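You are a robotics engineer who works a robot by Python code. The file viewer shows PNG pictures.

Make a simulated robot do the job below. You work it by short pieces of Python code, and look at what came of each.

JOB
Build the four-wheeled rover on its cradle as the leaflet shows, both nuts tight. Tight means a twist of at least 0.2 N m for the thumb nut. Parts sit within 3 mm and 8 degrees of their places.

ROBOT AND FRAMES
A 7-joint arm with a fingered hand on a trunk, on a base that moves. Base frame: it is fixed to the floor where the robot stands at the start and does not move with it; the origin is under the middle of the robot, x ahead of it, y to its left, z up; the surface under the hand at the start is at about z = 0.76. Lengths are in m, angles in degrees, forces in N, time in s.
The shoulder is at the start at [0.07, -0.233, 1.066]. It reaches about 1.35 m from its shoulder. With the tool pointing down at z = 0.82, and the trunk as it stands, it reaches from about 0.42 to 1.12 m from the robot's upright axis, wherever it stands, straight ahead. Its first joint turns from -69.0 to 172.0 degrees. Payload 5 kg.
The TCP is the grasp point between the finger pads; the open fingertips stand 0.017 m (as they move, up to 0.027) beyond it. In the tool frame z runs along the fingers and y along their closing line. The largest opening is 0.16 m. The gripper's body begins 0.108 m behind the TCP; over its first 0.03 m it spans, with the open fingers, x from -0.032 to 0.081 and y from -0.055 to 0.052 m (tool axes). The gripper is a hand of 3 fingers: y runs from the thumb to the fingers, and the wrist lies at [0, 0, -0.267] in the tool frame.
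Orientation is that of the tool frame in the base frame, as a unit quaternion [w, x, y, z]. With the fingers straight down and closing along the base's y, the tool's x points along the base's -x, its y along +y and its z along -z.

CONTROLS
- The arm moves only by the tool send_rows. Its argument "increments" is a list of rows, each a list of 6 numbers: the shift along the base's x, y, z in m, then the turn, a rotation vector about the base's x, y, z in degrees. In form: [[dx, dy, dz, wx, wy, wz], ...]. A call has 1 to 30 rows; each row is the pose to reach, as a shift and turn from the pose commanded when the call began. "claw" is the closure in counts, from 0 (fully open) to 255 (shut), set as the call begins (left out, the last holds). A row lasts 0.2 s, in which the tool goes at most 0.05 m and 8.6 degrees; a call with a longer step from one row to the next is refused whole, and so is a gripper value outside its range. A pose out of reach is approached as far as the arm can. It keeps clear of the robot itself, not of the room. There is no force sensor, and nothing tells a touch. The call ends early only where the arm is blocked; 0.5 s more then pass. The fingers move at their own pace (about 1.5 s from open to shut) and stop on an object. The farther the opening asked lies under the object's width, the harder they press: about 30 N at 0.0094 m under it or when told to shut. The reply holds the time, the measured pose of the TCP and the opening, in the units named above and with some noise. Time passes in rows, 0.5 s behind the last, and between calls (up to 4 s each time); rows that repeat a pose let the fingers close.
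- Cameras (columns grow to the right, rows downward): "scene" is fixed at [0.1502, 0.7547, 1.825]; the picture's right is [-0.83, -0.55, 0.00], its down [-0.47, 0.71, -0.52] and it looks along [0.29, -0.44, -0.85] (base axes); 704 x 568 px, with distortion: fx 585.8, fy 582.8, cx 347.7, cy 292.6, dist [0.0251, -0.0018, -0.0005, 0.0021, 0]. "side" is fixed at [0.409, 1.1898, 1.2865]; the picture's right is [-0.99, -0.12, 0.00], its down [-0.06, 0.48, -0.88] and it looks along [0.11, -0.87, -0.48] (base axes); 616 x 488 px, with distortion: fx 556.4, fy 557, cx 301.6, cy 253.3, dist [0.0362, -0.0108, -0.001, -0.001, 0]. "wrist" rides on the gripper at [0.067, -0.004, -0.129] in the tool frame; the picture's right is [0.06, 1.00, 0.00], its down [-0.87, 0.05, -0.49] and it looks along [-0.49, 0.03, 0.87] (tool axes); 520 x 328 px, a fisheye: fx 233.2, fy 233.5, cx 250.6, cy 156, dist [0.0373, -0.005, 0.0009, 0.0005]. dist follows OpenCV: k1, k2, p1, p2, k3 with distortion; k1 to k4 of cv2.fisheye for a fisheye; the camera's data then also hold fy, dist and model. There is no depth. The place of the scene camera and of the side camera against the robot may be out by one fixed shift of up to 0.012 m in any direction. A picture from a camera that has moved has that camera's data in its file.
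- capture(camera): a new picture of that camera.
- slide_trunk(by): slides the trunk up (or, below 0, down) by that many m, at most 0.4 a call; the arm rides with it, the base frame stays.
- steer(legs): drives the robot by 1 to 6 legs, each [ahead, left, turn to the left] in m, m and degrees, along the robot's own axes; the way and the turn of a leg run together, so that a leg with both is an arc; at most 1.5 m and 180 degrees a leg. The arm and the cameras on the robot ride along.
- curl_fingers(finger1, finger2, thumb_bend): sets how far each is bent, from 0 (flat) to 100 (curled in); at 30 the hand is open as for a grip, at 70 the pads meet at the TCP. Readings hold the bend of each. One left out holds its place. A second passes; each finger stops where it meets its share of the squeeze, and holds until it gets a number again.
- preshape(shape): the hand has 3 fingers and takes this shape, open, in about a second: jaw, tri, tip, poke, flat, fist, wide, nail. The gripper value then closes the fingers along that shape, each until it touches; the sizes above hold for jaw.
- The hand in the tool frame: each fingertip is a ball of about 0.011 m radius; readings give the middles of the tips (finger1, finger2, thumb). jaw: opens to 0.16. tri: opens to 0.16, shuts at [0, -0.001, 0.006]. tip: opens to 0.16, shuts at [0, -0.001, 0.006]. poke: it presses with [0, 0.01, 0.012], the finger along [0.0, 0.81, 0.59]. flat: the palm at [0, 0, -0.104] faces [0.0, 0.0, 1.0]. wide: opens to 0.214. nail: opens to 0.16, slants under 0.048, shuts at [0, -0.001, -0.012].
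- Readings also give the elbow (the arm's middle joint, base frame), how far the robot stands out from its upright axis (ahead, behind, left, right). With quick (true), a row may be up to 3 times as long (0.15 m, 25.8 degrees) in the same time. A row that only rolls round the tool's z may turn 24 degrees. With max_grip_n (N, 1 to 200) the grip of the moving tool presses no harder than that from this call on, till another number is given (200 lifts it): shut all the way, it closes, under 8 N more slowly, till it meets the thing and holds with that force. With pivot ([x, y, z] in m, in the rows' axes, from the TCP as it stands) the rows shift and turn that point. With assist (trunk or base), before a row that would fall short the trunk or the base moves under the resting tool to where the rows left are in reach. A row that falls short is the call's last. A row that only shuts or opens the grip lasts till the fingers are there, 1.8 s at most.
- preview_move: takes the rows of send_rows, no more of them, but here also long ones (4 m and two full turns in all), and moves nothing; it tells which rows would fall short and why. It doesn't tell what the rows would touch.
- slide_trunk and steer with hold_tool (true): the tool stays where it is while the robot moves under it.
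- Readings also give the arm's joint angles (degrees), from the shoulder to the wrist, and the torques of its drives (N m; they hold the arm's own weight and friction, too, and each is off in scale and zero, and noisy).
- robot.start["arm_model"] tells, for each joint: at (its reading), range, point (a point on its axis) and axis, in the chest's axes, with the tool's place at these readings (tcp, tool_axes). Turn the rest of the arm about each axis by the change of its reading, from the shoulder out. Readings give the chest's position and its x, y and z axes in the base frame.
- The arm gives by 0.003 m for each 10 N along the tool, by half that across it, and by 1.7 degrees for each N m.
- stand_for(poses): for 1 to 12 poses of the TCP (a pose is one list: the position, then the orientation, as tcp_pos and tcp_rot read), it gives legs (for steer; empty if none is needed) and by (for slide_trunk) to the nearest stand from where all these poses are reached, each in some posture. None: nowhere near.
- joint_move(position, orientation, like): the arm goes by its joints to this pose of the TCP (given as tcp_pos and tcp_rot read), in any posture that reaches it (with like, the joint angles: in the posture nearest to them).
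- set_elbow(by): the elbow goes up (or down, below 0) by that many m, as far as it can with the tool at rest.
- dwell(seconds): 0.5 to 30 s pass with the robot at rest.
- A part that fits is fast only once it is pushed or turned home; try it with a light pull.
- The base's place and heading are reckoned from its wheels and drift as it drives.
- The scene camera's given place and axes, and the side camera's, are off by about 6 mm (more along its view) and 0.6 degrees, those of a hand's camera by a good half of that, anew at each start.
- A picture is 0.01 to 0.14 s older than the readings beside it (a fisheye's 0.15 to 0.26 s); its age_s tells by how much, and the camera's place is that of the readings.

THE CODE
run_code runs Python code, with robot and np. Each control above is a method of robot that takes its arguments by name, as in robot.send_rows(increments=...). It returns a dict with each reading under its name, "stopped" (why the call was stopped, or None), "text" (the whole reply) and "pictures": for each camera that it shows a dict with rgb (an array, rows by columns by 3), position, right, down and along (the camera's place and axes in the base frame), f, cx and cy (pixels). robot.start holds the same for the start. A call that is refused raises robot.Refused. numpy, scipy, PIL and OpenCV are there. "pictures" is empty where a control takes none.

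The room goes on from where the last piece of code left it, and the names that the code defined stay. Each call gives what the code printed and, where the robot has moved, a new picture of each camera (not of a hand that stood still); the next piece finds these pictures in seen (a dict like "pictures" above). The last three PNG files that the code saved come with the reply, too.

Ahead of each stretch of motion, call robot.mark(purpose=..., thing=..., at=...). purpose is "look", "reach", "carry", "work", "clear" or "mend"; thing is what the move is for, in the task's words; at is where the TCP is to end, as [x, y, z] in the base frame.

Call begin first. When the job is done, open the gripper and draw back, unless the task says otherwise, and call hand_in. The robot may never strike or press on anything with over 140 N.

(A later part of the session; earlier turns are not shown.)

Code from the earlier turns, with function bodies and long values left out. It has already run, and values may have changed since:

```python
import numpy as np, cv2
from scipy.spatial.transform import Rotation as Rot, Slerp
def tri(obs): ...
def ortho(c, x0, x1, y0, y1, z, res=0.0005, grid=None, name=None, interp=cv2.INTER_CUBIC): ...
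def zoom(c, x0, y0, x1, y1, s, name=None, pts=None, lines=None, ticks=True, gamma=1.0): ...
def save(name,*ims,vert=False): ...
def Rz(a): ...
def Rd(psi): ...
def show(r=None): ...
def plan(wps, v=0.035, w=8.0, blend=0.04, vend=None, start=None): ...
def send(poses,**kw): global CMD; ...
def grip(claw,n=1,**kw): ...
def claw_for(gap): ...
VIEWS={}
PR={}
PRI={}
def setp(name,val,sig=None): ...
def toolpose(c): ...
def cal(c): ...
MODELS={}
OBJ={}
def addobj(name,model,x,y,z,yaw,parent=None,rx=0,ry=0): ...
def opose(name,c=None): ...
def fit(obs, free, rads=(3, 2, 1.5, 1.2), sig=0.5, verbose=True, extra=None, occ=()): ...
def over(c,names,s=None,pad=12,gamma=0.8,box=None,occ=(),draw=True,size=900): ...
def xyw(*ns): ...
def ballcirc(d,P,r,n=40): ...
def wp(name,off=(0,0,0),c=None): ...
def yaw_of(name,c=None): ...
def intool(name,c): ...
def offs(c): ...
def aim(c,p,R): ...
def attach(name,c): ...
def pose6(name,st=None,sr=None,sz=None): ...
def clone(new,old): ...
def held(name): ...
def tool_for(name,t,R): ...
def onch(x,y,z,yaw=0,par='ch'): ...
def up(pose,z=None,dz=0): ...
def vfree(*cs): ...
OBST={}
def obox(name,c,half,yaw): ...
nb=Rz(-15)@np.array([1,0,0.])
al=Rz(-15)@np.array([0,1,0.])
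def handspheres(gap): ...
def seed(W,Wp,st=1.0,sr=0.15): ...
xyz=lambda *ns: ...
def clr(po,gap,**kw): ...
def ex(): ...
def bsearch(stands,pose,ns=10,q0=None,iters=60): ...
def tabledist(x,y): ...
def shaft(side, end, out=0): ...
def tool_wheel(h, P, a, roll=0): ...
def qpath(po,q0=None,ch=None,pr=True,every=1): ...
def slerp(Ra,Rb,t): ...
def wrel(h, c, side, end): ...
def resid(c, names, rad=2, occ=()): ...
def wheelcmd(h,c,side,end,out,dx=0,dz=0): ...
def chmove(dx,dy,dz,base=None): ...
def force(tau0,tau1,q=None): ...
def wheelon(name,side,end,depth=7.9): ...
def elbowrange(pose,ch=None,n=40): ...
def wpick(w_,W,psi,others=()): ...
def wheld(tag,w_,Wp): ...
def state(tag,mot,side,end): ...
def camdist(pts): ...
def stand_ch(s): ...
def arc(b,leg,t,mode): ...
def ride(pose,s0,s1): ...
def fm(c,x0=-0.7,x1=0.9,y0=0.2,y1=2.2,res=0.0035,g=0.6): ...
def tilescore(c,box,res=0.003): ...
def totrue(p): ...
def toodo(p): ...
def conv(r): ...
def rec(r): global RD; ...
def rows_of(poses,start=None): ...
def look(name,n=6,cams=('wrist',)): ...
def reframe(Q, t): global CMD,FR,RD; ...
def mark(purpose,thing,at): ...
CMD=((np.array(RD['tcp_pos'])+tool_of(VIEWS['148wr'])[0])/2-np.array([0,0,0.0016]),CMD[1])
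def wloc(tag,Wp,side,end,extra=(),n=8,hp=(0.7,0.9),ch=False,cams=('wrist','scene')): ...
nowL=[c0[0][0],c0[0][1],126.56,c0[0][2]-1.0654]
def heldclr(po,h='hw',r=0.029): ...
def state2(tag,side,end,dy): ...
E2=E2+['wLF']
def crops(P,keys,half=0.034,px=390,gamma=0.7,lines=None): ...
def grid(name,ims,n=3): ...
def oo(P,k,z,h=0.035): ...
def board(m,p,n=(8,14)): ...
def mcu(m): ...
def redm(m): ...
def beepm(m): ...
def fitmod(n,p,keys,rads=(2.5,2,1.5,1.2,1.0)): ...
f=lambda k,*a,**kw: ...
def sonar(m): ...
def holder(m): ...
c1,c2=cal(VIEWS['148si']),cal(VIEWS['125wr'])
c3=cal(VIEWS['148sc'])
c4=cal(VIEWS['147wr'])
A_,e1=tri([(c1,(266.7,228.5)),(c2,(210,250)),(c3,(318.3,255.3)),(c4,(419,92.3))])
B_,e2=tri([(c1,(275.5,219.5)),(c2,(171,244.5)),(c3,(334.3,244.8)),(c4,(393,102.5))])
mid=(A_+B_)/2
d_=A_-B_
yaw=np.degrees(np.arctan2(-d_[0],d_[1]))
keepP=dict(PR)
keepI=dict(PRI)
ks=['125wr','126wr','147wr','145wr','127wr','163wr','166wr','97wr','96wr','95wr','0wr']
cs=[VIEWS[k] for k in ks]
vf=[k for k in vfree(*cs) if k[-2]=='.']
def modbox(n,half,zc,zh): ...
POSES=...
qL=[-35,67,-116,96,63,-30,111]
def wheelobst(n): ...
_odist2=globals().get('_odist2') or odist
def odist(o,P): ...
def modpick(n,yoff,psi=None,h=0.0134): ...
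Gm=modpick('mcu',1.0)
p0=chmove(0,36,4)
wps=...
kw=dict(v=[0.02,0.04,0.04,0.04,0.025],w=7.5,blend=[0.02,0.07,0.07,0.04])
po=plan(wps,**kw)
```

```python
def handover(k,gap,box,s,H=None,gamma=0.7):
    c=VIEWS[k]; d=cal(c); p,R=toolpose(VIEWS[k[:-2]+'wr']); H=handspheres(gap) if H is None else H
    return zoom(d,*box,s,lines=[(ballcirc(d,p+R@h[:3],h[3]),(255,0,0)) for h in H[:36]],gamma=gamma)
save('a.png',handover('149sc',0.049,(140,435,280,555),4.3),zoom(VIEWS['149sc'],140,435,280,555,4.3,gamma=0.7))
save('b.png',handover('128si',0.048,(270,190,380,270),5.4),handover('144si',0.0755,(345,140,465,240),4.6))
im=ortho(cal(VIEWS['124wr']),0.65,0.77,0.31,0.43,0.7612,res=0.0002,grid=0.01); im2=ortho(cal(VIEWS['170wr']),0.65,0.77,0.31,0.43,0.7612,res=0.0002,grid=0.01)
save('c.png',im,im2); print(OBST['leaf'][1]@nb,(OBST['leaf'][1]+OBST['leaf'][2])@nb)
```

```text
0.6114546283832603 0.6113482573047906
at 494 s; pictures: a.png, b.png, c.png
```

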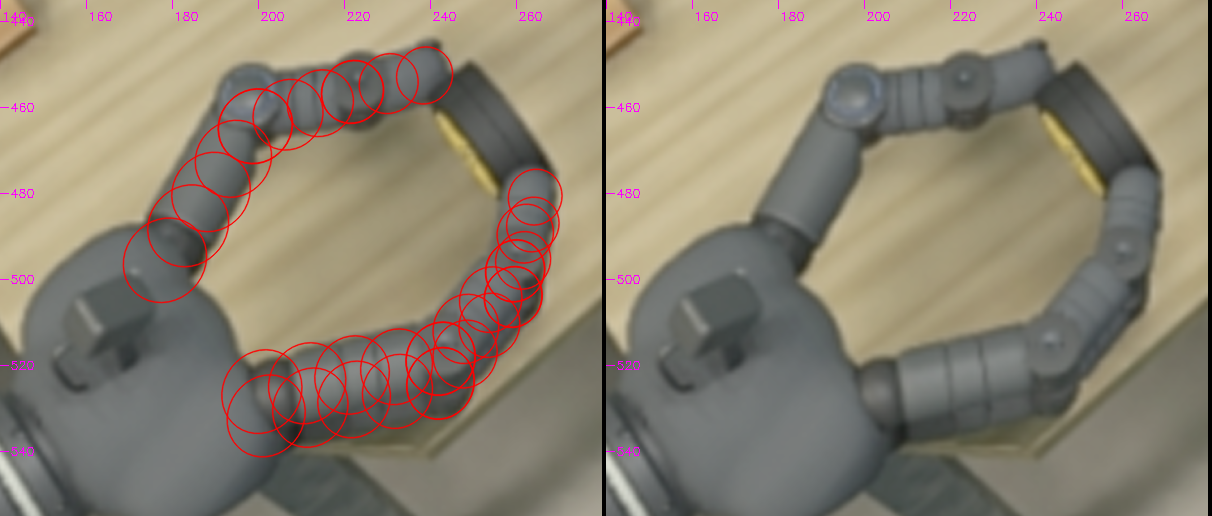

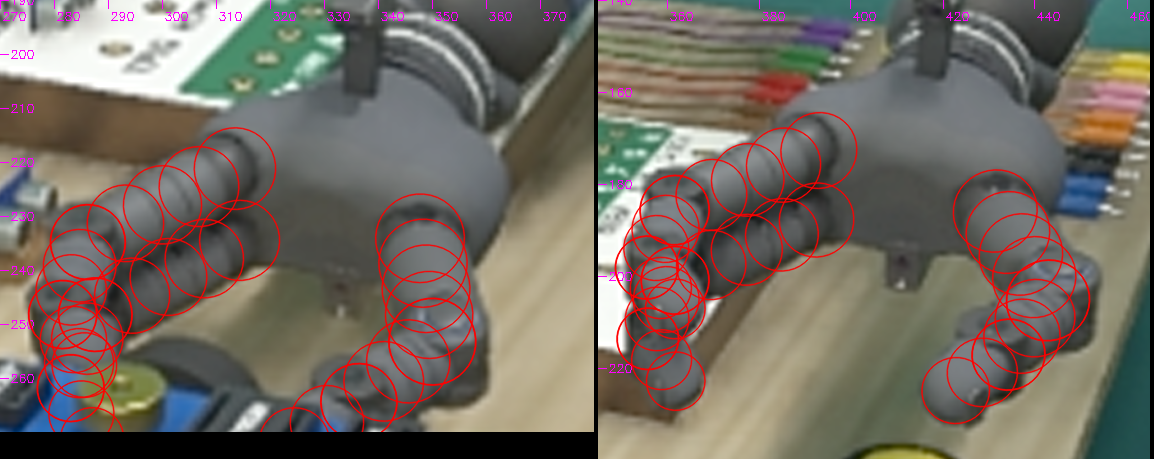

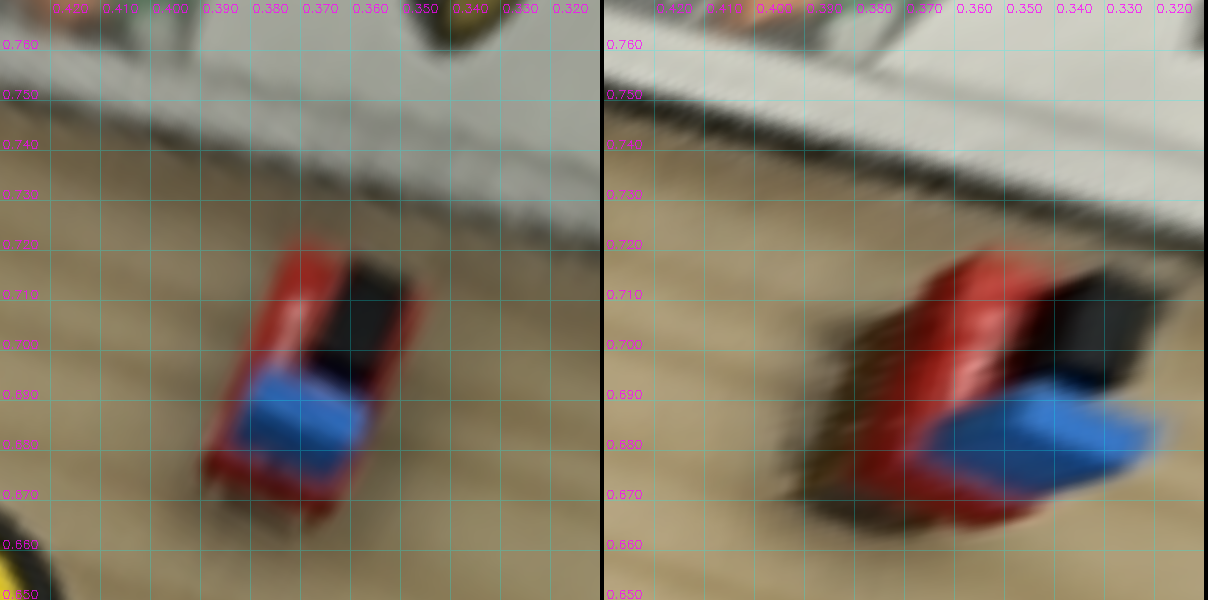

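```python
def handspheres_jaw(gap):
    S=[]; yt=gap/2+0.011
    def seg(a,b,r0,r1,n=4):
        for s in np.linspace(0,1,n): S.append(np.r_[np.array(a)+(np.array(b)-np.array(a))*s,r0+(r1-r0)*s])
    k=np.interp(gap,[0,0.09,0.16],[0.018,0.018,0.0])
    for x in(0.015,-0.015):
        a=(x,yt,0.0065); b=(x,yt+k,-0.016); c=(x,0.55*yt+0.043-(0.018-k)*0.9,-0.056); d=(x,0.032,-0.112)
        seg(a,b,0.0098,0.011,3); seg(b,c,0.0105,0.012); seg(c,d,0.0125,0.014,5)
    a=(0,-yt-0.001,0.005); b=(0,-yt-0.7*k,-0.021); c=(0,-0.55*yt-0.045+(0.018-k)*0.7,-0.058); d=(0,-0.035,-0.112)
    seg(a,b,0.0108,0.013,3); seg(b,c,0.013,0.0145); seg(c,d,0.0145,0.015,5)
    for y in(-0.021,0,0.019):
        for z in(-0.13,-0.15): S.append([0,y,z,0.035])
    S.append([-0.035,0,-0.125,0.016]); S.append([0.072,-0.004,-0.14,0.02]); S.append([0.05,-0.004,-0.15,0.015])
    for z,r in((-0.19,0.033),(-0.215,0.033),(-0.24,0.03),(-0.267,0.04)): S.append([0,0,z,r])
    S.append([0,-yt-0.009,0.0145,0.003])
    return np.array(S)
handspheres=handspheres_jaw
Gm=modpick('mcu',3.1); clr([Gm],0.046,q0=qL,lim=0.02)
wps=[p0,(onch(135,110,55)[0],slerp(CMD[1],Gm[1],0.45)),(onch(165,-70,55)[0],Gm[1]),up((Gm[0]-al*0.012+nb*0.008,Gm[1]),dz=0.06),up(Gm,dz=0.016)]
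kw=dict(v=[0.02,0.04,0.04,0.035,0.022],w=7.5,blend=[0.02,0.07,0.06,0.03])
po=plan(wps,**kw); qs=qpath(po,every=2); clr(po[:5],0.076,lim=0.03); clr(po[4:],0.046,lim=0.03,q0=qs[4]); print(robot.preview_move(increments=rows_of(po))['text'])
```

```text
{'mcu': (1.4, 0, 0), 'wRF': (1.5, 0, 19)} rows 1 ik err 0.0000 margin (10.9, 0, array([ -42.,   53., -114.,   91.,   73.,  -27.,   94.])) q end [ -42.   53. -114.   91.   73.  -27.   94.]
0 [0.552 0.539 0.816] [   6.   68. -123.   72.  -41.   60.   25.] dq 3 e 0.0000 m 24 free 0.047 elb [0.44 0.97 1.28]
2 [0.567 0.558 0.824] [   2.   72. -116.   72.  -39.   60.   28.] dq 7 e 0.0000 m 31 free 0.075 elb [0.46 0.97 1.31]
4 [0.586 0.554 0.836] [ -15.   79. -102.   78.  -20.   56.   47.] dq 11 e 0.0000 m 45 free 0.135 elb [0.5  0.95 1.38]
6 [0.603 0.544 0.848] [-29.  83. -96.  82.   6.  50.  68.] dq 13 e 0.0000 m 37 free 0.193 elb [0.51 0.95 1.42]
8 [0.613 0.522 0.855] [-38.  83. -97.  86.  27.  38.  84.] dq 10 e 0.0000 m 28 free 0.181 elb [0.52 0.94 1.44]
10 [0.615 0.486 0.858] [ -43.   80. -101.   90.   42.   23.   92.] dq 8 e 0.0000 m 23 free 0.189 elb [0.53 0.91 1.43]
12 [0.611 0.44  0.859] [ -47.   75. -104.   93.   54.    7.   95.] dq 8 e 0.0000 m 19 free 0.208 elb [0.54 0.87 1.4 ]
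14 [0.604 0.395 0.858] [ -50.   68. -106.   95.   65.   -8.   96.] dq 8 e 0.0000 m 16 free 0.231 elb [0.56 0.81 1.37]
16 [0.585 0.349 0.854] [ -53.   62. -105.   95.   72.  -19.   94.] dq 3 e 0.0000 m 12 free 0.254 elb [0.56 0.75 1.34]
18 [0.54  0.301 0.841] [ -53.   57. -104.   95.   74.  -21.   89.] dq 2 e 0.0000 m 10 free 0.274 elb [0.56 0.71 1.32]
20 [0.527 0.301 0.805] [ -51.   55. -103.   94.   71.  -23.   90.] dq 2 e 0.0000 m 13 free 0.267 elb [0.55 0.7  1.3 ]
22 [0.526 0.304 0.797] [ -50.   55. -103.   94.   70.  -23.   90.] dq 0 e 0.0000 m 14 free 0.261 elb [0.55 0.71 1.3 ]
23 [0.526 0.304 0.796] [ -50.   55. -103.   93.   70.  -23.   90.] dq 0 e 0.0000 m 14 free 0.260 elb [0.55 0.71 1.3 ]
{'chassis': (20.4, 0, 0), 'cradY': (18.3, 0, 12), 'stF': (29.9, 0, 0), 'plate': (26.2, 0, 37), 'wLF': (12.3, 0, 0)} rows 5 ik err 0.0000 margin (25.0, 0, array([   6.,   68., -122.,   72.,  -42.,   60.,   24.])) q end [-18.  79. -98.  78. -22.  56.  46.]
{'deck': (5.4, 8, 1), 'skB': (10.2, 9, 1), 'shF': (29.8, 19, 4), 'mcu': (8.1, 19, 0), 'wRF': (6.4, 19, 17), 'wLF': (15.0, 5, 0)} rows 20 ik err 0.0000 margin (10.9, 14, array([ -54.,   57., -103.,   95.,   73.,  -21.,   89.])) q end [ -51.   55. -102.   94.   69.  -23.   90.]
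every row is in reach
fingertips at the last pose, as now bent (base frame): [[0.498, 0.305, 0.793], [0.528, 0.306, 0.793], [0.514, 0.235, 0.794]]
at 494 s; pictures: scene, wrist, side
```

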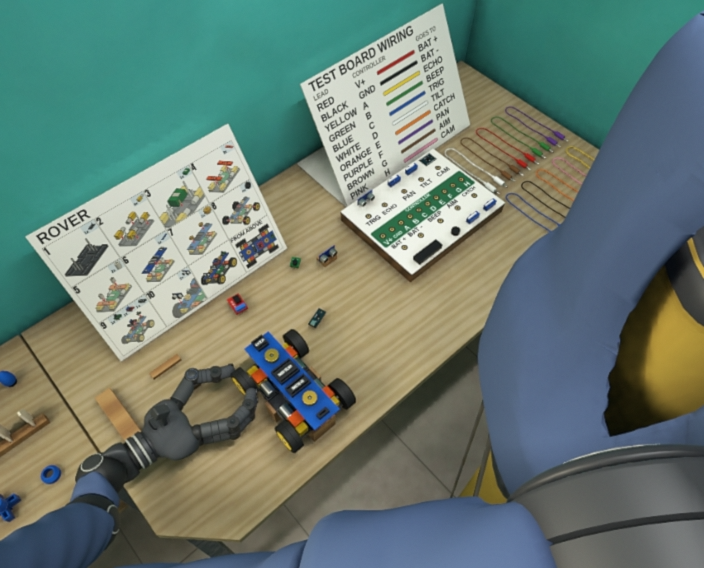

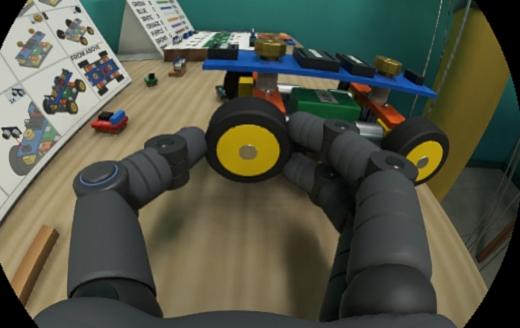

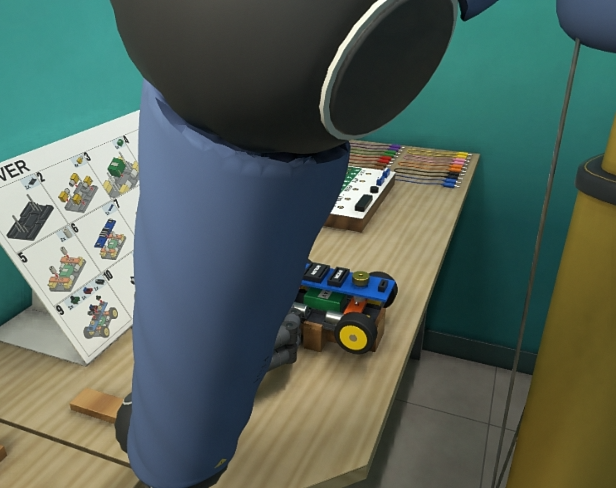

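```python
yv=Rz(4.4)@np.array([0,1.,0])
wps=[p0,(onch(158,118,66)[0],slerp(CMD[1],Gm[1],0.45)),(onch(182,-70,66)[0],Gm[1]),up((Gm[0]-al*0.014+nb*0.008,Gm[1]),dz=0.065),up((Gm[0]-yv*0.003,Gm[1]),dz=0.017)]
po=plan(wps,**kw); qs=qpath(po,pr=False); clr(po[:5],0.076,lim=0.03); clr(po[4:],0.046,lim=0.03,q0=qs[4])
mark('clear','fourth wheel',p0[0]); send([CMD]+po[:2],claw=claw_for(0.076))
mark('reach','controller module',Gm[0]); ok=send(po[2:],claw=claw_for(0.0465),max_grip_n=11); show(); print(RD['elbow'])
V=look('171',8,('wrist','side','scene')); W=V[0]; seed(W,VIEWS['161wr'],st=2.0,sr=0.25)
save('a.png',over(W,['mcu']+E2,box=(0,0,520,328),s=2.2))
```

```text
{'chassis': (20.0, 0, 0), 'cradY': (17.9, 0, 12), 'stF': (29.6, 0, 0), 'plate': (26.2, 0, 37), 'wLF': (12.1, 0, 0)} rows 5 ik err 0.0000 margin (25.0, 0, array([   6.,   68., -122.,   72.,  -42.,   60.,   24.])) q end [-17.  79. -99.  77. -24.  57.  44.]
{'deck': (26.0, 8, 0), 'skB': (29.5, 9, 1), 'mcu': (7.6, 20, 12), 'wRF': (9.5, 20, 17), 'wLF': (29.0, 0, 0)} rows 21 ik err 0.0000 margin (10.4, 14, array([ -54.,   58., -103.,   95.,   74.,  -20.,   90.])) q end [ -51.   55. -102.   93.   69.  -23.   90.]
t 501.1 stop None p [0.5254 0.3012 0.7997] psi 4.18 z [ 0.0023 -0.0039 -1.    ] gap 0.0463 q [-50.0, 55.1, -103.8, 93.8, 70.5, -23.3, 90.4] 
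  tau [-37.02, 21.47, -19.25, 5.33, -0.21, -0.01, -0.25] tips [[0.0151, 0.0338, 0.0057], [-0.0156, 0.0335, 0.0072], [-0.0002, -0.0347, 0.0054]] base [np.float64(-0.1187), np.float64(0.47), 126.56] chest [-0.1098, 0.4718, 1.5204]
[0.5462, 0.7064, 1.3014]
171 tool [0.5284 0.3022 0.8002] psi 4.05 z [ 0.0027 -0.0019 -1.    ] meas-cmd mm [2.33 1.06 2.74] deg [-0.11 -0.15 -0.4 ] gap 0.0463
at 501 s; pictures: scene, wrist, side, a.png
```

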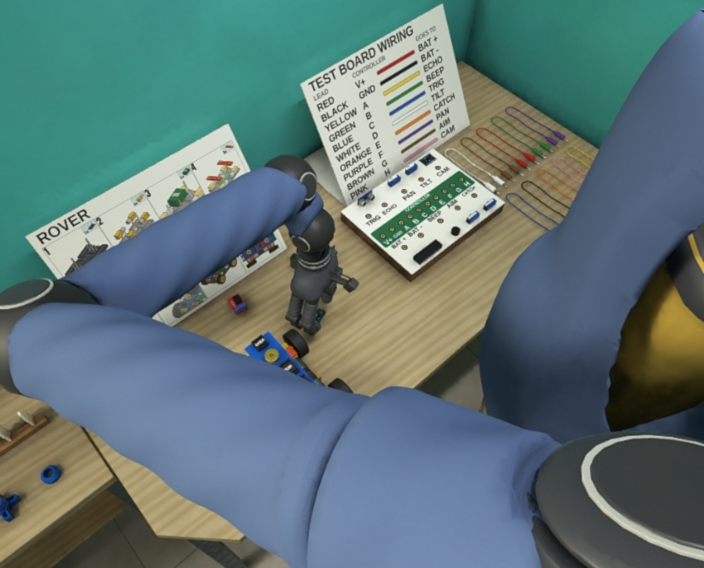

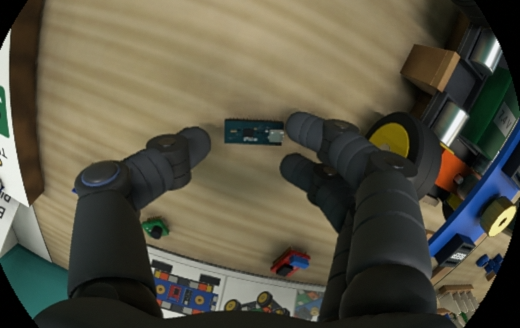

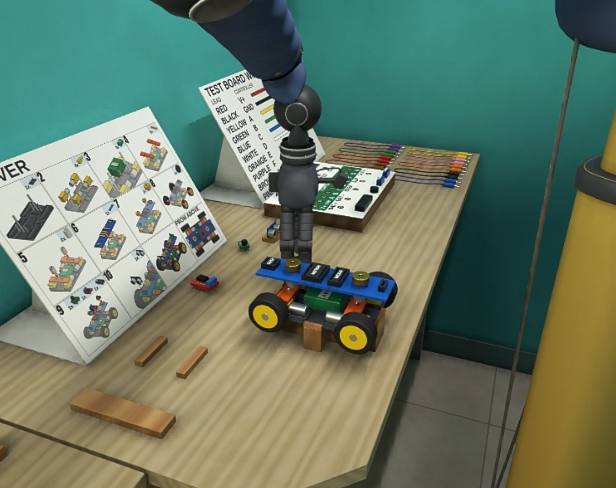

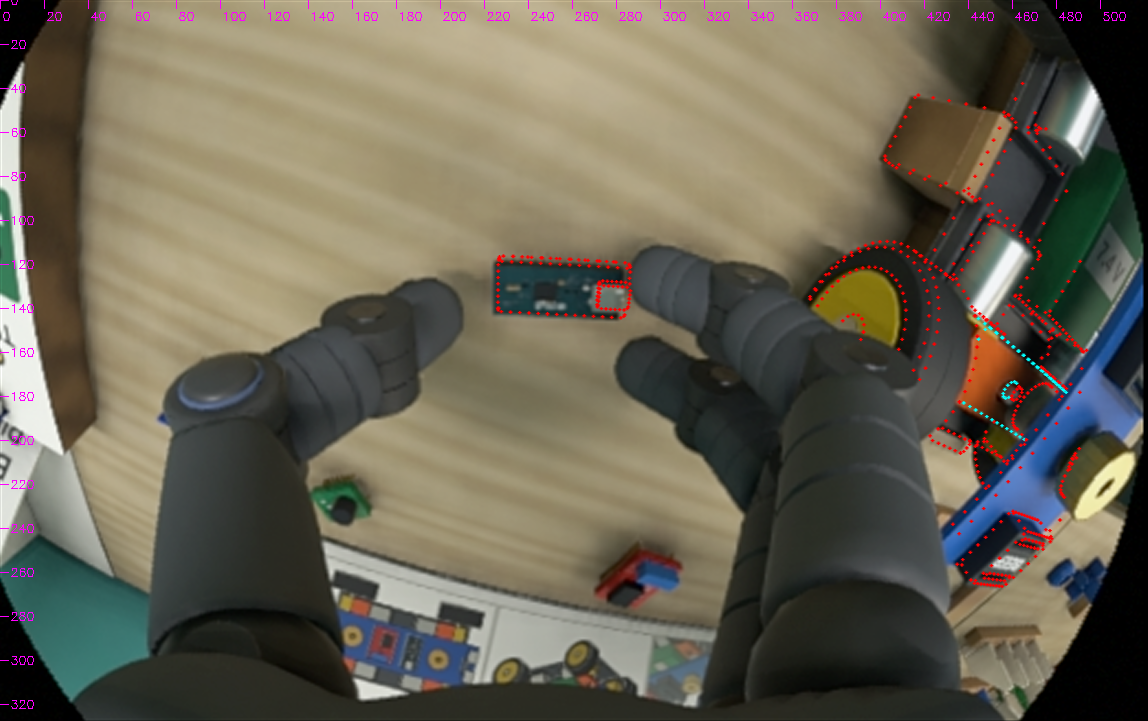

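```python
for k in xyw('ch'): PRI[k]=(PR[k],0.7 if k[-1]!='w' else 0.6)
fit([(V[1],E2)],xyw('ch'),rads=(1.5,1.0))
fit([(W,E2+['mcu','red','beep'])],vfree(W),rads=(4,3,2,1.2),verbose=False)
for k in xyw('mcu'): PRI[k]=(PR[k],0.4)
fit([(W,E2+['mcu','red','beep'])],vfree(W)+xyw('mcu'),rads=(1.5,1.2,1.0),verbose=2)
print('offs',np.round(offs(W)[0]*1e3,2),np.round(np.degrees(Rot.from_matrix(offs(W)[1]).as_rotvec()),2),resid(W,['mcu','red','beep','wRF','cr']),intool('mcu',W))
save('a.png',over(W,['mcu']+E2,box=(200,60,480,240),s=4.2,gamma=0.7))
Gt=modpick('mcu',3.1); G=aim(W,*Gt); print(np.round((G[0]-CMD[0])*1e3,2)); clr([Gt],0.0463,lim=0.02)
```

```text
171si n1533 med0.23
ch.x 461.97(0.07), ch.y 473.38(0.09), ch.yaw -14.96(0.06)
171wr n885 med0.31
v171wr.x -2.27(0.08), v171wr.y 0.94(0.10), v171wr.z -0.65(0.13), v171wr.rx 0.08(0.05), v171wr.ry -0.04(0.05), v171wr.rz -0.03(0.04), mcu.x 526.04(0.11), mcu.y 307.04(0.13), mcu.yaw 4.46(0.25)
offs [0.07 2.   2.09] [-0.03 -0.2  -0.43] {'mcu': ([-0.07, -0.0], 110), 'red': ([-0.29, 0.06], 180), 'beep': ([0.44, 0.03], 64), 'wRF': ([0.24, 0.05], 102), 'cr': ([0.16, -0.26], 64)} (array([  0.0538,   3.9342, -26.5108]), array([0.0443, 0.1947, 0.4436]))
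[  0.11   0.82 -19.09]
{'mcu': (1.2, 0, 0), 'wRF': (1.7, 0, 19)} rows 1 ik err 0.0000 margin (15.7, 0, array([ -49.,   55., -103.,   92.,   68.,  -23.,   92.])) q end [ -49.   55. -103.   92.   68.  -23.   92.]
at 501 s; pictures: a.png
```

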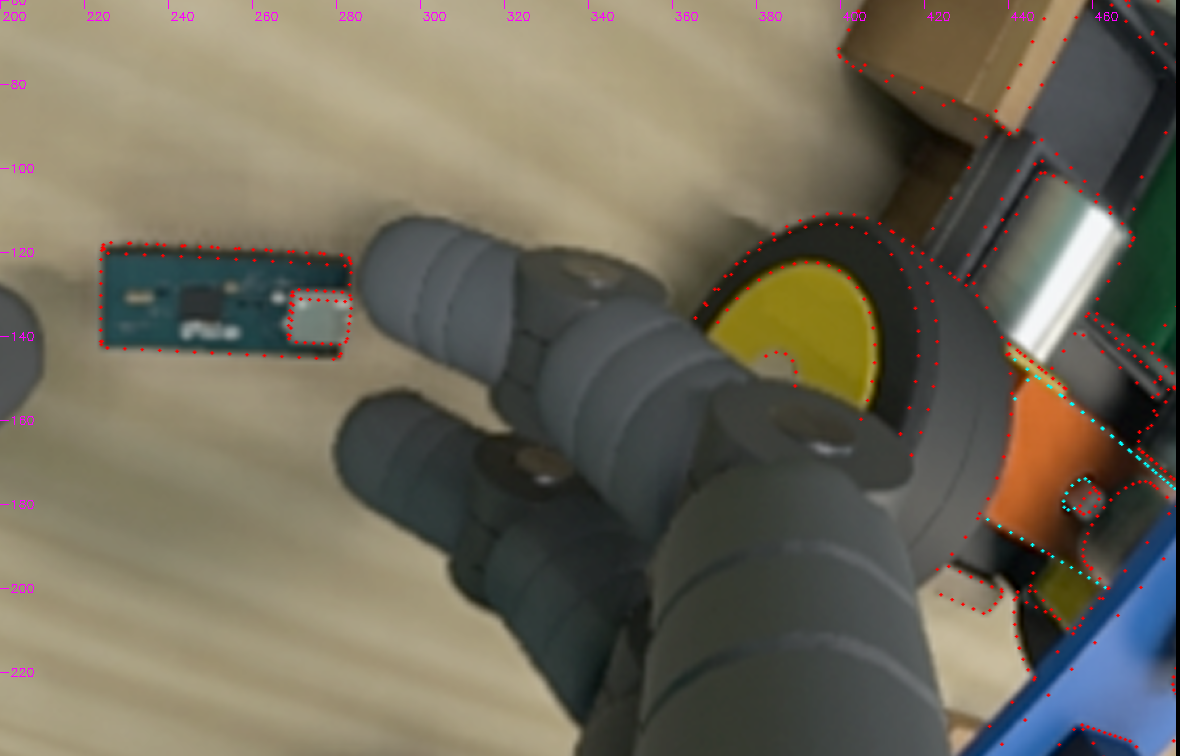

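```python
G=aim(W,*modpick('mcu',3.4)); po=plan([G],v=0.008); send(po+[G]); T0=np.array(RD['joint torques'])
Wp=W; W=look('172',6); seed(W,Wp); fit([(W,E2+['mcu','red','beep'])],vfree(W),rads=(3,2,1.2),verbose=False); t_,e_=intool('mcu',W); print(t_,e_,np.round(offs(W)[0]*1e3,2),RD['fingertips'],T0)
if abs(t_[0])<2 and -9.5<t_[2]<-6:
    grip(255,1,max_grip_n=11); print(RD['finger_gap'],RD['fingertips'])
    Wp=W; V=look('173',8,('wrist','side')); W=V[0]; seed(W,Wp); fit([(W,E2+['red','beep'])],vfree(W),rads=(3,2,1.2),verbose=False,occ=['mcu'])
    clone('hm','mcu'); PR['hm.y']-=2.3
    fit([(W,E2+['red','beep','hm'])],vfree(W)+pose6('hm',2,2,0.7),rads=(4,3,2,1.2,1.0),verbose=2); print(intool('hm',W))
    save('a.png',over(W,['hm'],box=(180,95,330,195),s=7.5,gamma=0.6))
```

```text
172 tool [0.5289 0.3042 0.7801] psi 4.59 z [ 0.0002 -0.0003 -1.    ] meas-cmd mm [2.62 2.52 1.77] deg [-0.05 -0.21 -0.29] gap 0.0463
[-0.368   3.1731 -7.6454] [ 0.0378  0.049  -0.1208] [0.41 2.26 2.31] [[0.0151, 0.0338, 0.0057], [-0.0156, 0.0335, 0.0072], [-0.0002, -0.0347, 0.0054]] [-37.6   21.29 -18.08   5.09  -0.2   -0.27  -0.18]
0.0372 [[0.015, 0.0279, 0.0058], [-0.0154, 0.0288, 0.0061], [0.0001, -0.0303, 0.0042]]
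173 tool [0.5289 0.304  0.7804] psi 4.59 z [ 0.0003 -0.0006 -1.    ] meas-cmd mm [2.64 2.38 2.08] deg [-0.06 -0.21 -0.3 ] gap 0.0372
173wr n666 med0.34
v173wr.x -2.38(0.08), v173wr.y 0.25(0.13), v173wr.z -0.35(0.16), v173wr.rx 0.04(0.06), v173wr.ry -0.11(0.04), v173wr.rz -0.06(0.04), hm.x 525.39(0.31), hm.y 303.68(0.19), hm.z 772.75(0.58), hm.yaw 3.50(0.77), hm.rx 1.00(1.44), hm.ry -0.05(1.06)
(array([-1.1725, -0.5101, -7.3139]), array([ 0.9995,  0.0124, -1.0263]))
at 503 s; pictures: scene, wrist, side, a.png
```

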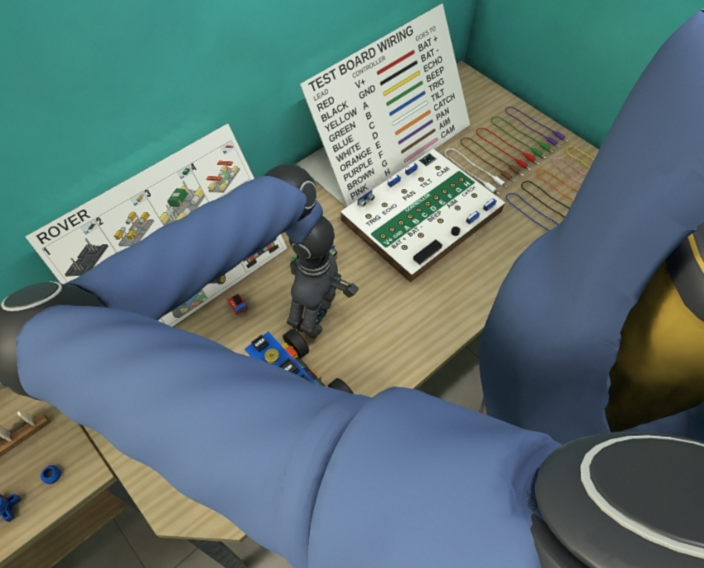

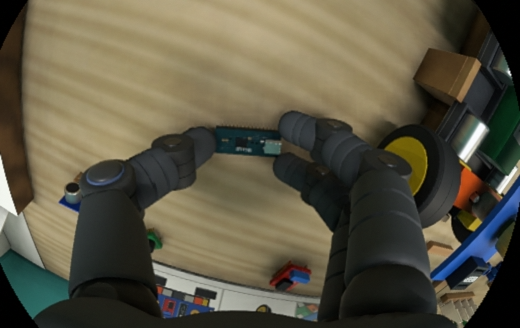

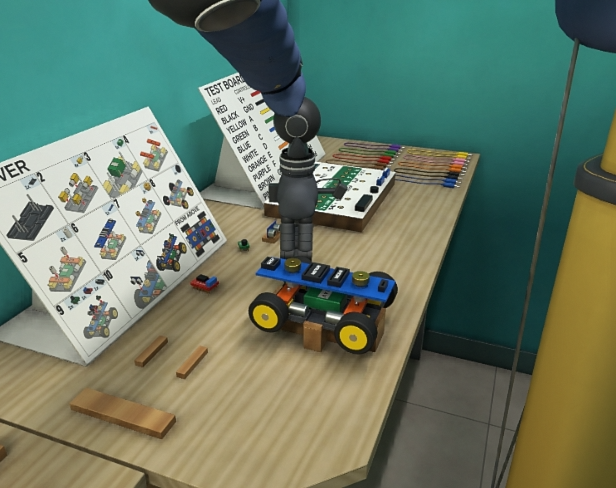

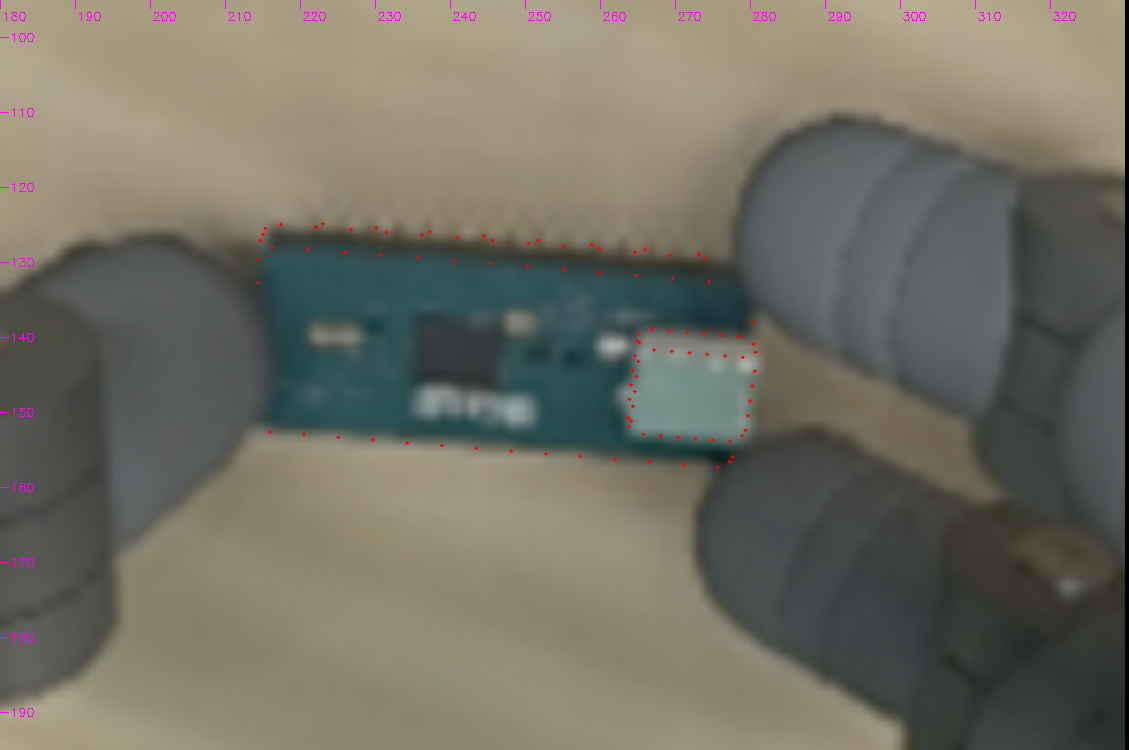

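```python
print({k:round(v,2) for k,v in PR.items() if k.startswith('d.') or k.startswith('pd.')})
attach('hm',W); OBST.pop('mcu',None); print(held('hm')[0],[round(PR['hm.'+k],2) for k in('yaw','rx','ry')])
```

```text
{'d.hx': 101.74, 'd.hy': 27.93, 'd.t': 3.8, 'd.hr': 3.21, 'd.ho': 53.86, 'd.mx': 15.99, 'd.mhx': 15.36, 'd.mhy': 20.88, 'd.cx': -19.88, 'd.chx': 10.44, 'd.chy': 21.44, 'd.bx': 90.9, 'd.bhx': 11.5, 'd.bhy': 11.86, 'd.sx': -88.0, 'd.shx': 4.87, 'd.shy': 10.87, 'd.h': 8.52, 'd.sh': 9.12, 'd.ox': 1.74, 'pd.x': 0.34, 'pd.y': 0.15, 'pd.z': 53.81, 'pd.yaw': 0.33, 'pd.rx': -0.01, 'pd.ry': 0.02, 'd.cs': 6.51, 'd.csl': 18.97, 'd.ms': 11.55, 'd.msl': 18.47, 'd.bs': 7.68, 'd.bsl': 8.99, 'd.sw': 1.17, 'd.ssw': 1.56, 'd.ssl': 7.02}
[-0.0012 -0.0005 -0.0073] [-1.03, 1.0, -0.01]
at 503 s; pictures: none, as the robot has not moved
```

```python
def modtarget(sock,p,gap):
    # pose of the module's origin when its pin tips are gap mm over the socket's top (seated: gap=-pin length)
    return onch(PR['d.'+sock+'x'],0,PR['d.h']+gap+PR[p+'.t']+PR[p+'.ph'],par='pd')
def level(h):
    keep=(PR[h+'.rx'],PR[h+'.ry']); return keep
PR['hm.rx']=0.3; PR['hm.ry']=0
Tg=aim(W,*tool_for('hm',*modtarget('c','mc',4.5)))
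wps=[(CMD[0]-yv*0.004+np.array([0,0,0.045]),CMD[1]),(np.array([0.505,0.335,0.915]),slerp(CMD[1],Tg[1],0.3)),up(Tg,z=0.915),Tg]
kw=dict(v=[0.018,0.04,0.04,0.015],w=7.5,blend=[0.025,0.05,0.022])
po=plan(wps,**kw); qs=qpath(po,every=3); clr(po,0.037,lim=0.025); print(np.round([p[0] for p in po],3).tolist()); txt=robot.preview_move(increments=rows_of(po))['text']; print(txt)
if txt.startswith('every row'):
    mark('carry','controller module',tool_for('hm',*modtarget('c','mc',-6.9))[0]); send(po+[Tg]); show(); print(RD['elbow'])
    Wp=W; V=look('174',8,('wrist','side','scene')); W=V[0]; seed(W,Wp,st=1.5)
    save('a.png',over(W,['hm']+E2,box=(100,0,420,260),s=3.7))
```

```text
0 [0.526 0.301 0.79 ] [ -50.   55. -103.   93.   69.  -23.   91.] dq 1 e 0.0000 m 15 free 0.254 elb [0.55 0.7  1.3 ]
3 [0.52  0.309 0.851] [ -53.   58. -104.   99.   74.  -22.   87.] dq 3 e 0.0000 m 10 free 0.296 elb [0.56 0.72 1.33]
6 [0.483 0.386 0.915] [ -53.   67. -105.  114.   77.  -21.   89.] dq 5 e 0.0000 m 7 free 0.359 elb [0.56 0.79 1.37]
9 [0.446 0.473 0.91 ] [ -46.   75. -105.  123.   71.  -23.   98.] dq 3 e 0.0000 m 13 free 0.350 elb [0.55 0.87 1.4 ]
12 [0.444 0.476 0.889] [ -44.   74. -106.  121.   69.  -25.   99.] dq 0 e 0.0000 m 15 free 0.351 elb [0.54 0.87 1.39]
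13 [0.444 0.476 0.888] [ -43.   74. -106.  121.   69.  -25.   99.] dq 0 e 0.0000 m 15 free 0.351 elb [0.54 0.87 1.39]
{'deck': (13.8, 13, 12), 'skM': (7.5, 13, 12), 'skC': (6.7, 13, 0), 'stud1': (12.2, 13, 0), 'wRF': (10.8, 0, 19)} rows 14 ik err 0.0000 margin (6.5, 5, array([ -55.,   64., -104.,  110.,   77.,  -20.,   86.])) q end [ -44.   74. -105.  121.   69.  -25.   99.]
[[0.526, 0.301, 0.79], [0.526, 0.299, 0.808], [0.525, 0.301, 0.825], [0.52, 0.309, 0.851], [0.511, 0.324, 0.885], [0.498, 0.351, 0.909], [0.483, 0.386, 0.915], [0.467, 0.422, 0.915], [0.453, 0.455, 0.915], [0.446, 0.473, 0.91], [0.444, 0.476, 0.897], [0.444, 0.476, 0.89], [0.444, 0.476, 0.889], [0.444, 0.476, 0.888]]
every row is in reach
fingertips at the last pose, as now bent (base frame): [[0.435, 0.478, 0.884], [0.464, 0.47, 0.884], [0.433, 0.418, 0.887]]
t 506.9 stop None p [0.4429 0.4756 0.8938] psi -13.53 z [-0.0076 -0.0174 -0.9998] gap 0.0232 q [-46.6, 74.8, -102.6, 121.8, 68.5, -24.1, 99.1] 
  tau [-19.69, 26.47, -14.26, 3.61, 0.1, -0.24, -0.3] tips [[0.0154, 0.0221, 0.006], [-0.0153, 0.0181, 0.0055], [0.0001, -0.0194, 0.0032]] base [np.float64(-0.1187), np.float64(0.47), 126.56] chest [-0.111, 0.4721, 1.5179]
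[0.538, 0.87, 1.4003]
174 tool [0.4445 0.4754 0.8919] psi -13.44 z [-0.0056 -0.0168 -0.9998] meas-cmd mm [ 0.34 -0.68  3.94] deg [-0.69 -0.09 -0.19] gap 0.0232
at 507 s; pictures: scene, wrist, side, a.png
```

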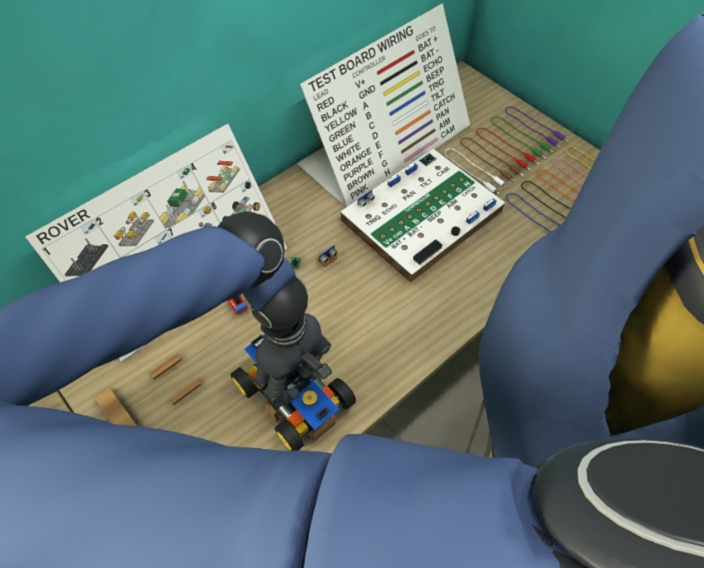

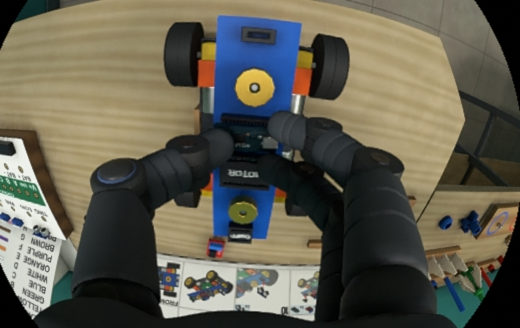

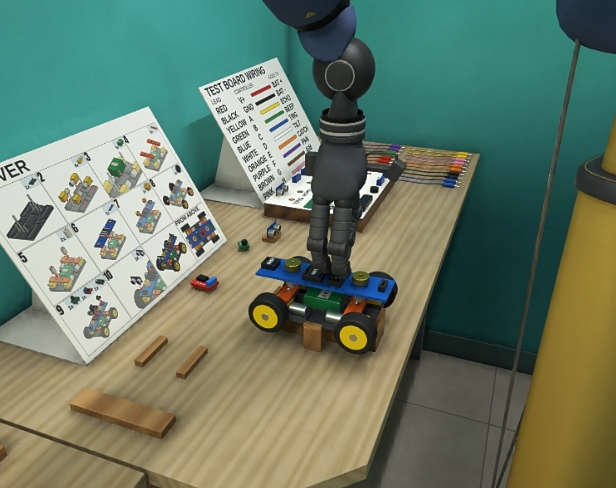

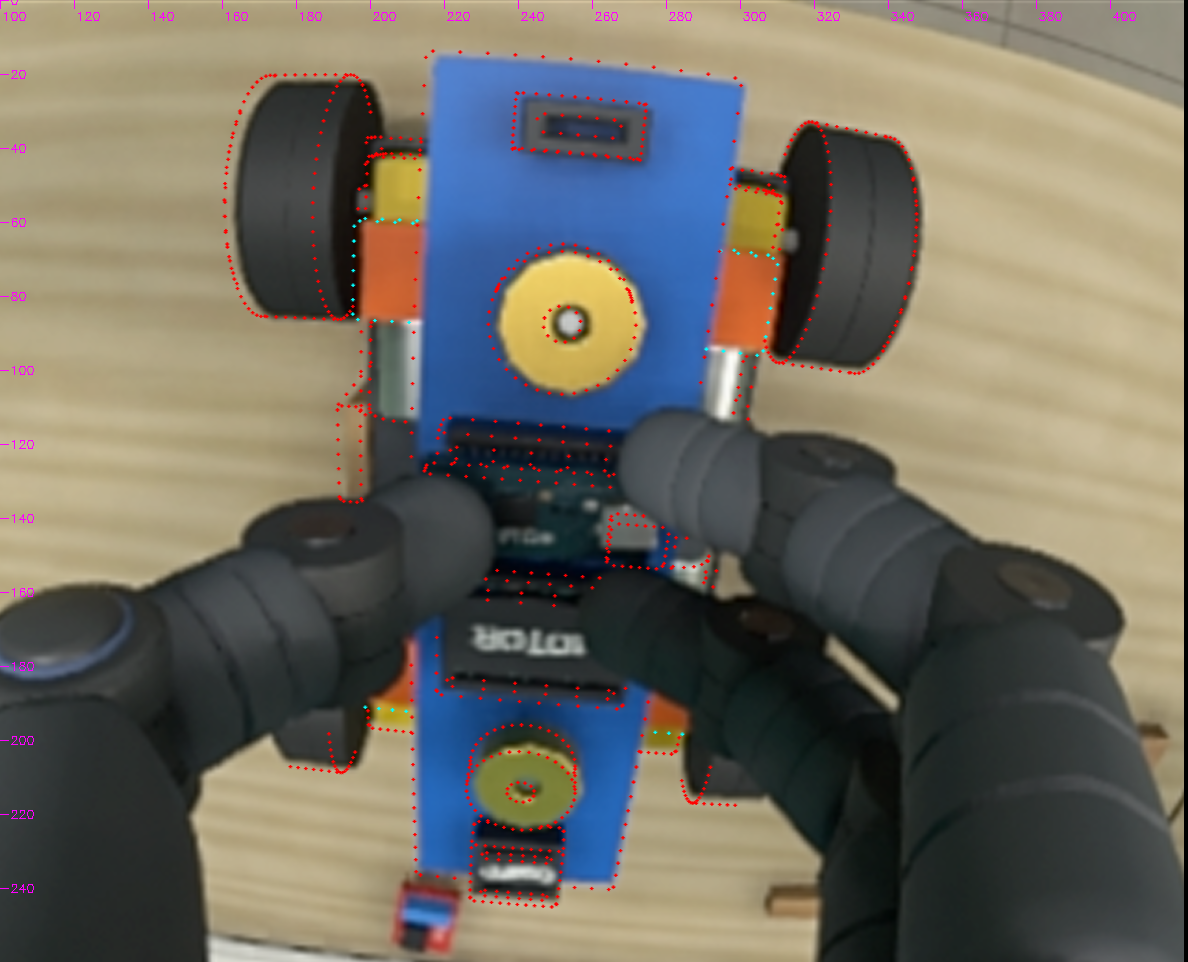

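```python
import inspect
W=look('175',8); S175=look('175',8,('side','scene'))
seed(W,VIEWS['173wr'] if '173wr' in VIEWS else VIEWS['174wr'])
print([k for k in VIEWS if k[:2] in('17',)])
for k in ['170wr','171wr','172wr','173wr','174wr']:
    if k in VIEWS: print(k,VIEWS[k]['rd']['joint torques'],VIEWS[k]['rd']['joint angles'],VIEWS[k]['rd']['finger_gap'],VIEWS[k]['rd']['cmd'][0])
save(zoom(W,130,60,390,328,3.4,gamma=0.6),'a.png') if False else None
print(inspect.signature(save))
im=zoom(W,130,60,390,328,3.4,gamma=0.6)
from PIL import Image
Image.fromarray(im).save('a.png')
P=onch(PR['d.cx'],0,PR['d.h']+5,par='pd')[0]
ims=crops(P,['175si','175sc'],half=0.05,px=600)
Image.fromarray(np.hstack(ims)).save('b.png')
print(P)
```

```text
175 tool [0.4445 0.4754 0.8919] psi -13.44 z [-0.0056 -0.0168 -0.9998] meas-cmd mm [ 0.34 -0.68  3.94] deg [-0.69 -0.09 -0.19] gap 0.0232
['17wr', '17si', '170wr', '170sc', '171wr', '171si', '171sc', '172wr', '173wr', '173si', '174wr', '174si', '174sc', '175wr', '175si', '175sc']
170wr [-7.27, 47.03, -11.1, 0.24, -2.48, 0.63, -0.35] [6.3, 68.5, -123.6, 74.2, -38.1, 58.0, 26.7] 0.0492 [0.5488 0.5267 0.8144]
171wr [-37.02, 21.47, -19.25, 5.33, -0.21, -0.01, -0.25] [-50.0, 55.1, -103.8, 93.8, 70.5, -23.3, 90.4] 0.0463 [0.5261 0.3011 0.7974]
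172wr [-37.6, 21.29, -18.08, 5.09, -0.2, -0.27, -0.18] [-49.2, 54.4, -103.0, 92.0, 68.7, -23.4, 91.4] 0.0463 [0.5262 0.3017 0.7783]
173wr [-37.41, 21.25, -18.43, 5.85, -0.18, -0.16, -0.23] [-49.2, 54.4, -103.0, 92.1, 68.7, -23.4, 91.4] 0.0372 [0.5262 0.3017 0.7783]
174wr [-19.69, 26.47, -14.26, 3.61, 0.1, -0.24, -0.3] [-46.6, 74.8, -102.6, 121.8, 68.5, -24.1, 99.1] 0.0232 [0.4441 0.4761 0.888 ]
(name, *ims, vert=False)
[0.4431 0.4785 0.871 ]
at 507 s; pictures: a.png, b.png
```

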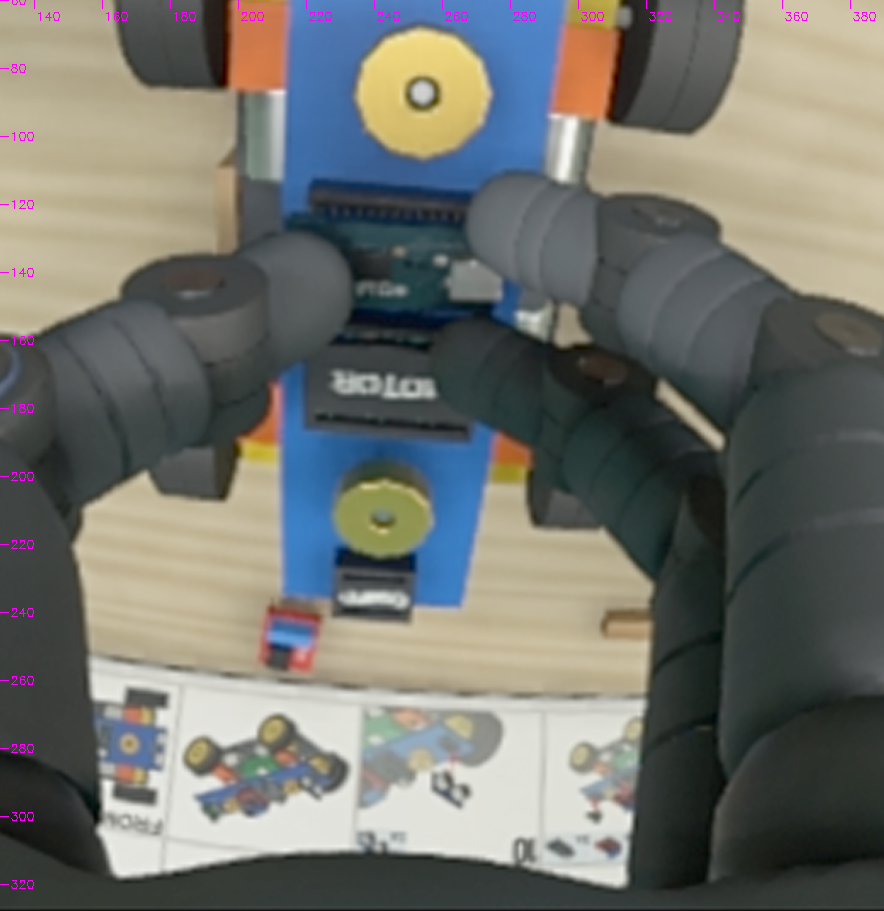

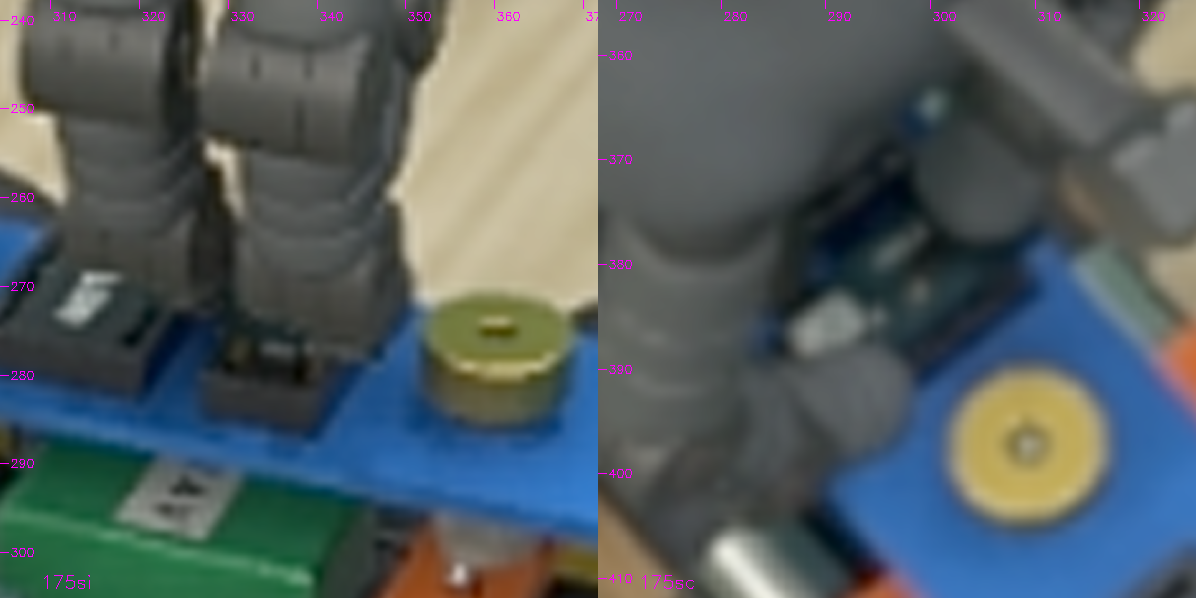

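```python
print({k:round(v,2) for k,v in PR.items() if k.startswith(('mc.','d.','hm.','rd.','bp.','sn.'))})
print(OBJ['mcu'])
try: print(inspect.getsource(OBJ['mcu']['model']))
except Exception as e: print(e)
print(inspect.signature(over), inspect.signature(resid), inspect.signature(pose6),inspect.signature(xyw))
clone('pm','mcu'); OBJ['pm']['parent']='pd'
for k,v in zip(('x','y','z','yaw','rx','ry'),(PR['d.cx'],-3,PR['d.h']+PR['mc.t']+PR['mc.ph'],0,0,0)): PR['pm.'+k]=v
save('a.png',over(W,E2+['pm'],box=(190,60,310,245),gamma=0.55))
```

```text
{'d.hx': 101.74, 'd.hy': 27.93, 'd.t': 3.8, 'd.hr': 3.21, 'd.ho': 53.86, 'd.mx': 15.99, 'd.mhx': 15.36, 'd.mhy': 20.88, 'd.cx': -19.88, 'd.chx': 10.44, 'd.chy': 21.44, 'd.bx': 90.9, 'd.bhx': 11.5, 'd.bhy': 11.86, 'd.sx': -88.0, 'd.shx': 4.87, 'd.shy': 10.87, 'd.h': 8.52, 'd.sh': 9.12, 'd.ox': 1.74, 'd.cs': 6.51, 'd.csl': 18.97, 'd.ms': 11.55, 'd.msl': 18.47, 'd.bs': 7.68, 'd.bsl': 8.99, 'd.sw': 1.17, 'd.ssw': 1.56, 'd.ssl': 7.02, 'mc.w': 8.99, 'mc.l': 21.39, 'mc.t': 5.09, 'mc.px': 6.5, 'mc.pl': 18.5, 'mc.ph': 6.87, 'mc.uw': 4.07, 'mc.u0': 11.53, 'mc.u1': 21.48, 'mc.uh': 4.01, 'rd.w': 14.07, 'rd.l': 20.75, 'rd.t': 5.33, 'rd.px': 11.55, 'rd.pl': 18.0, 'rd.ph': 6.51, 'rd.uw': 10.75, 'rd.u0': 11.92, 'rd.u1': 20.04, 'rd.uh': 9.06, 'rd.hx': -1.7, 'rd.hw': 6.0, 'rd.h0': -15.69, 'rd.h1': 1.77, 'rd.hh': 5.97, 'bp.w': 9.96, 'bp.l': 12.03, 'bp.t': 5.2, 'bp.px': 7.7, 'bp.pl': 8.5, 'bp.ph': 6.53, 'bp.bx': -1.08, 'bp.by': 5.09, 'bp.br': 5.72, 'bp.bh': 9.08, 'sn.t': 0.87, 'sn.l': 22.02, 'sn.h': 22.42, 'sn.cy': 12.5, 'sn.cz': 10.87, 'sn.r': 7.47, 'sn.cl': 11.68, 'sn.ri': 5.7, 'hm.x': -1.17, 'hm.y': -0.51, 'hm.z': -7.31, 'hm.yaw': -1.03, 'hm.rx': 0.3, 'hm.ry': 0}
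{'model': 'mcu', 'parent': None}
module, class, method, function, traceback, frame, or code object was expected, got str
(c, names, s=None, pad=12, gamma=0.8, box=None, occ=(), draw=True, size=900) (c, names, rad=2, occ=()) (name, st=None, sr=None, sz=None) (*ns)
at 507 s; pictures: a.png
```

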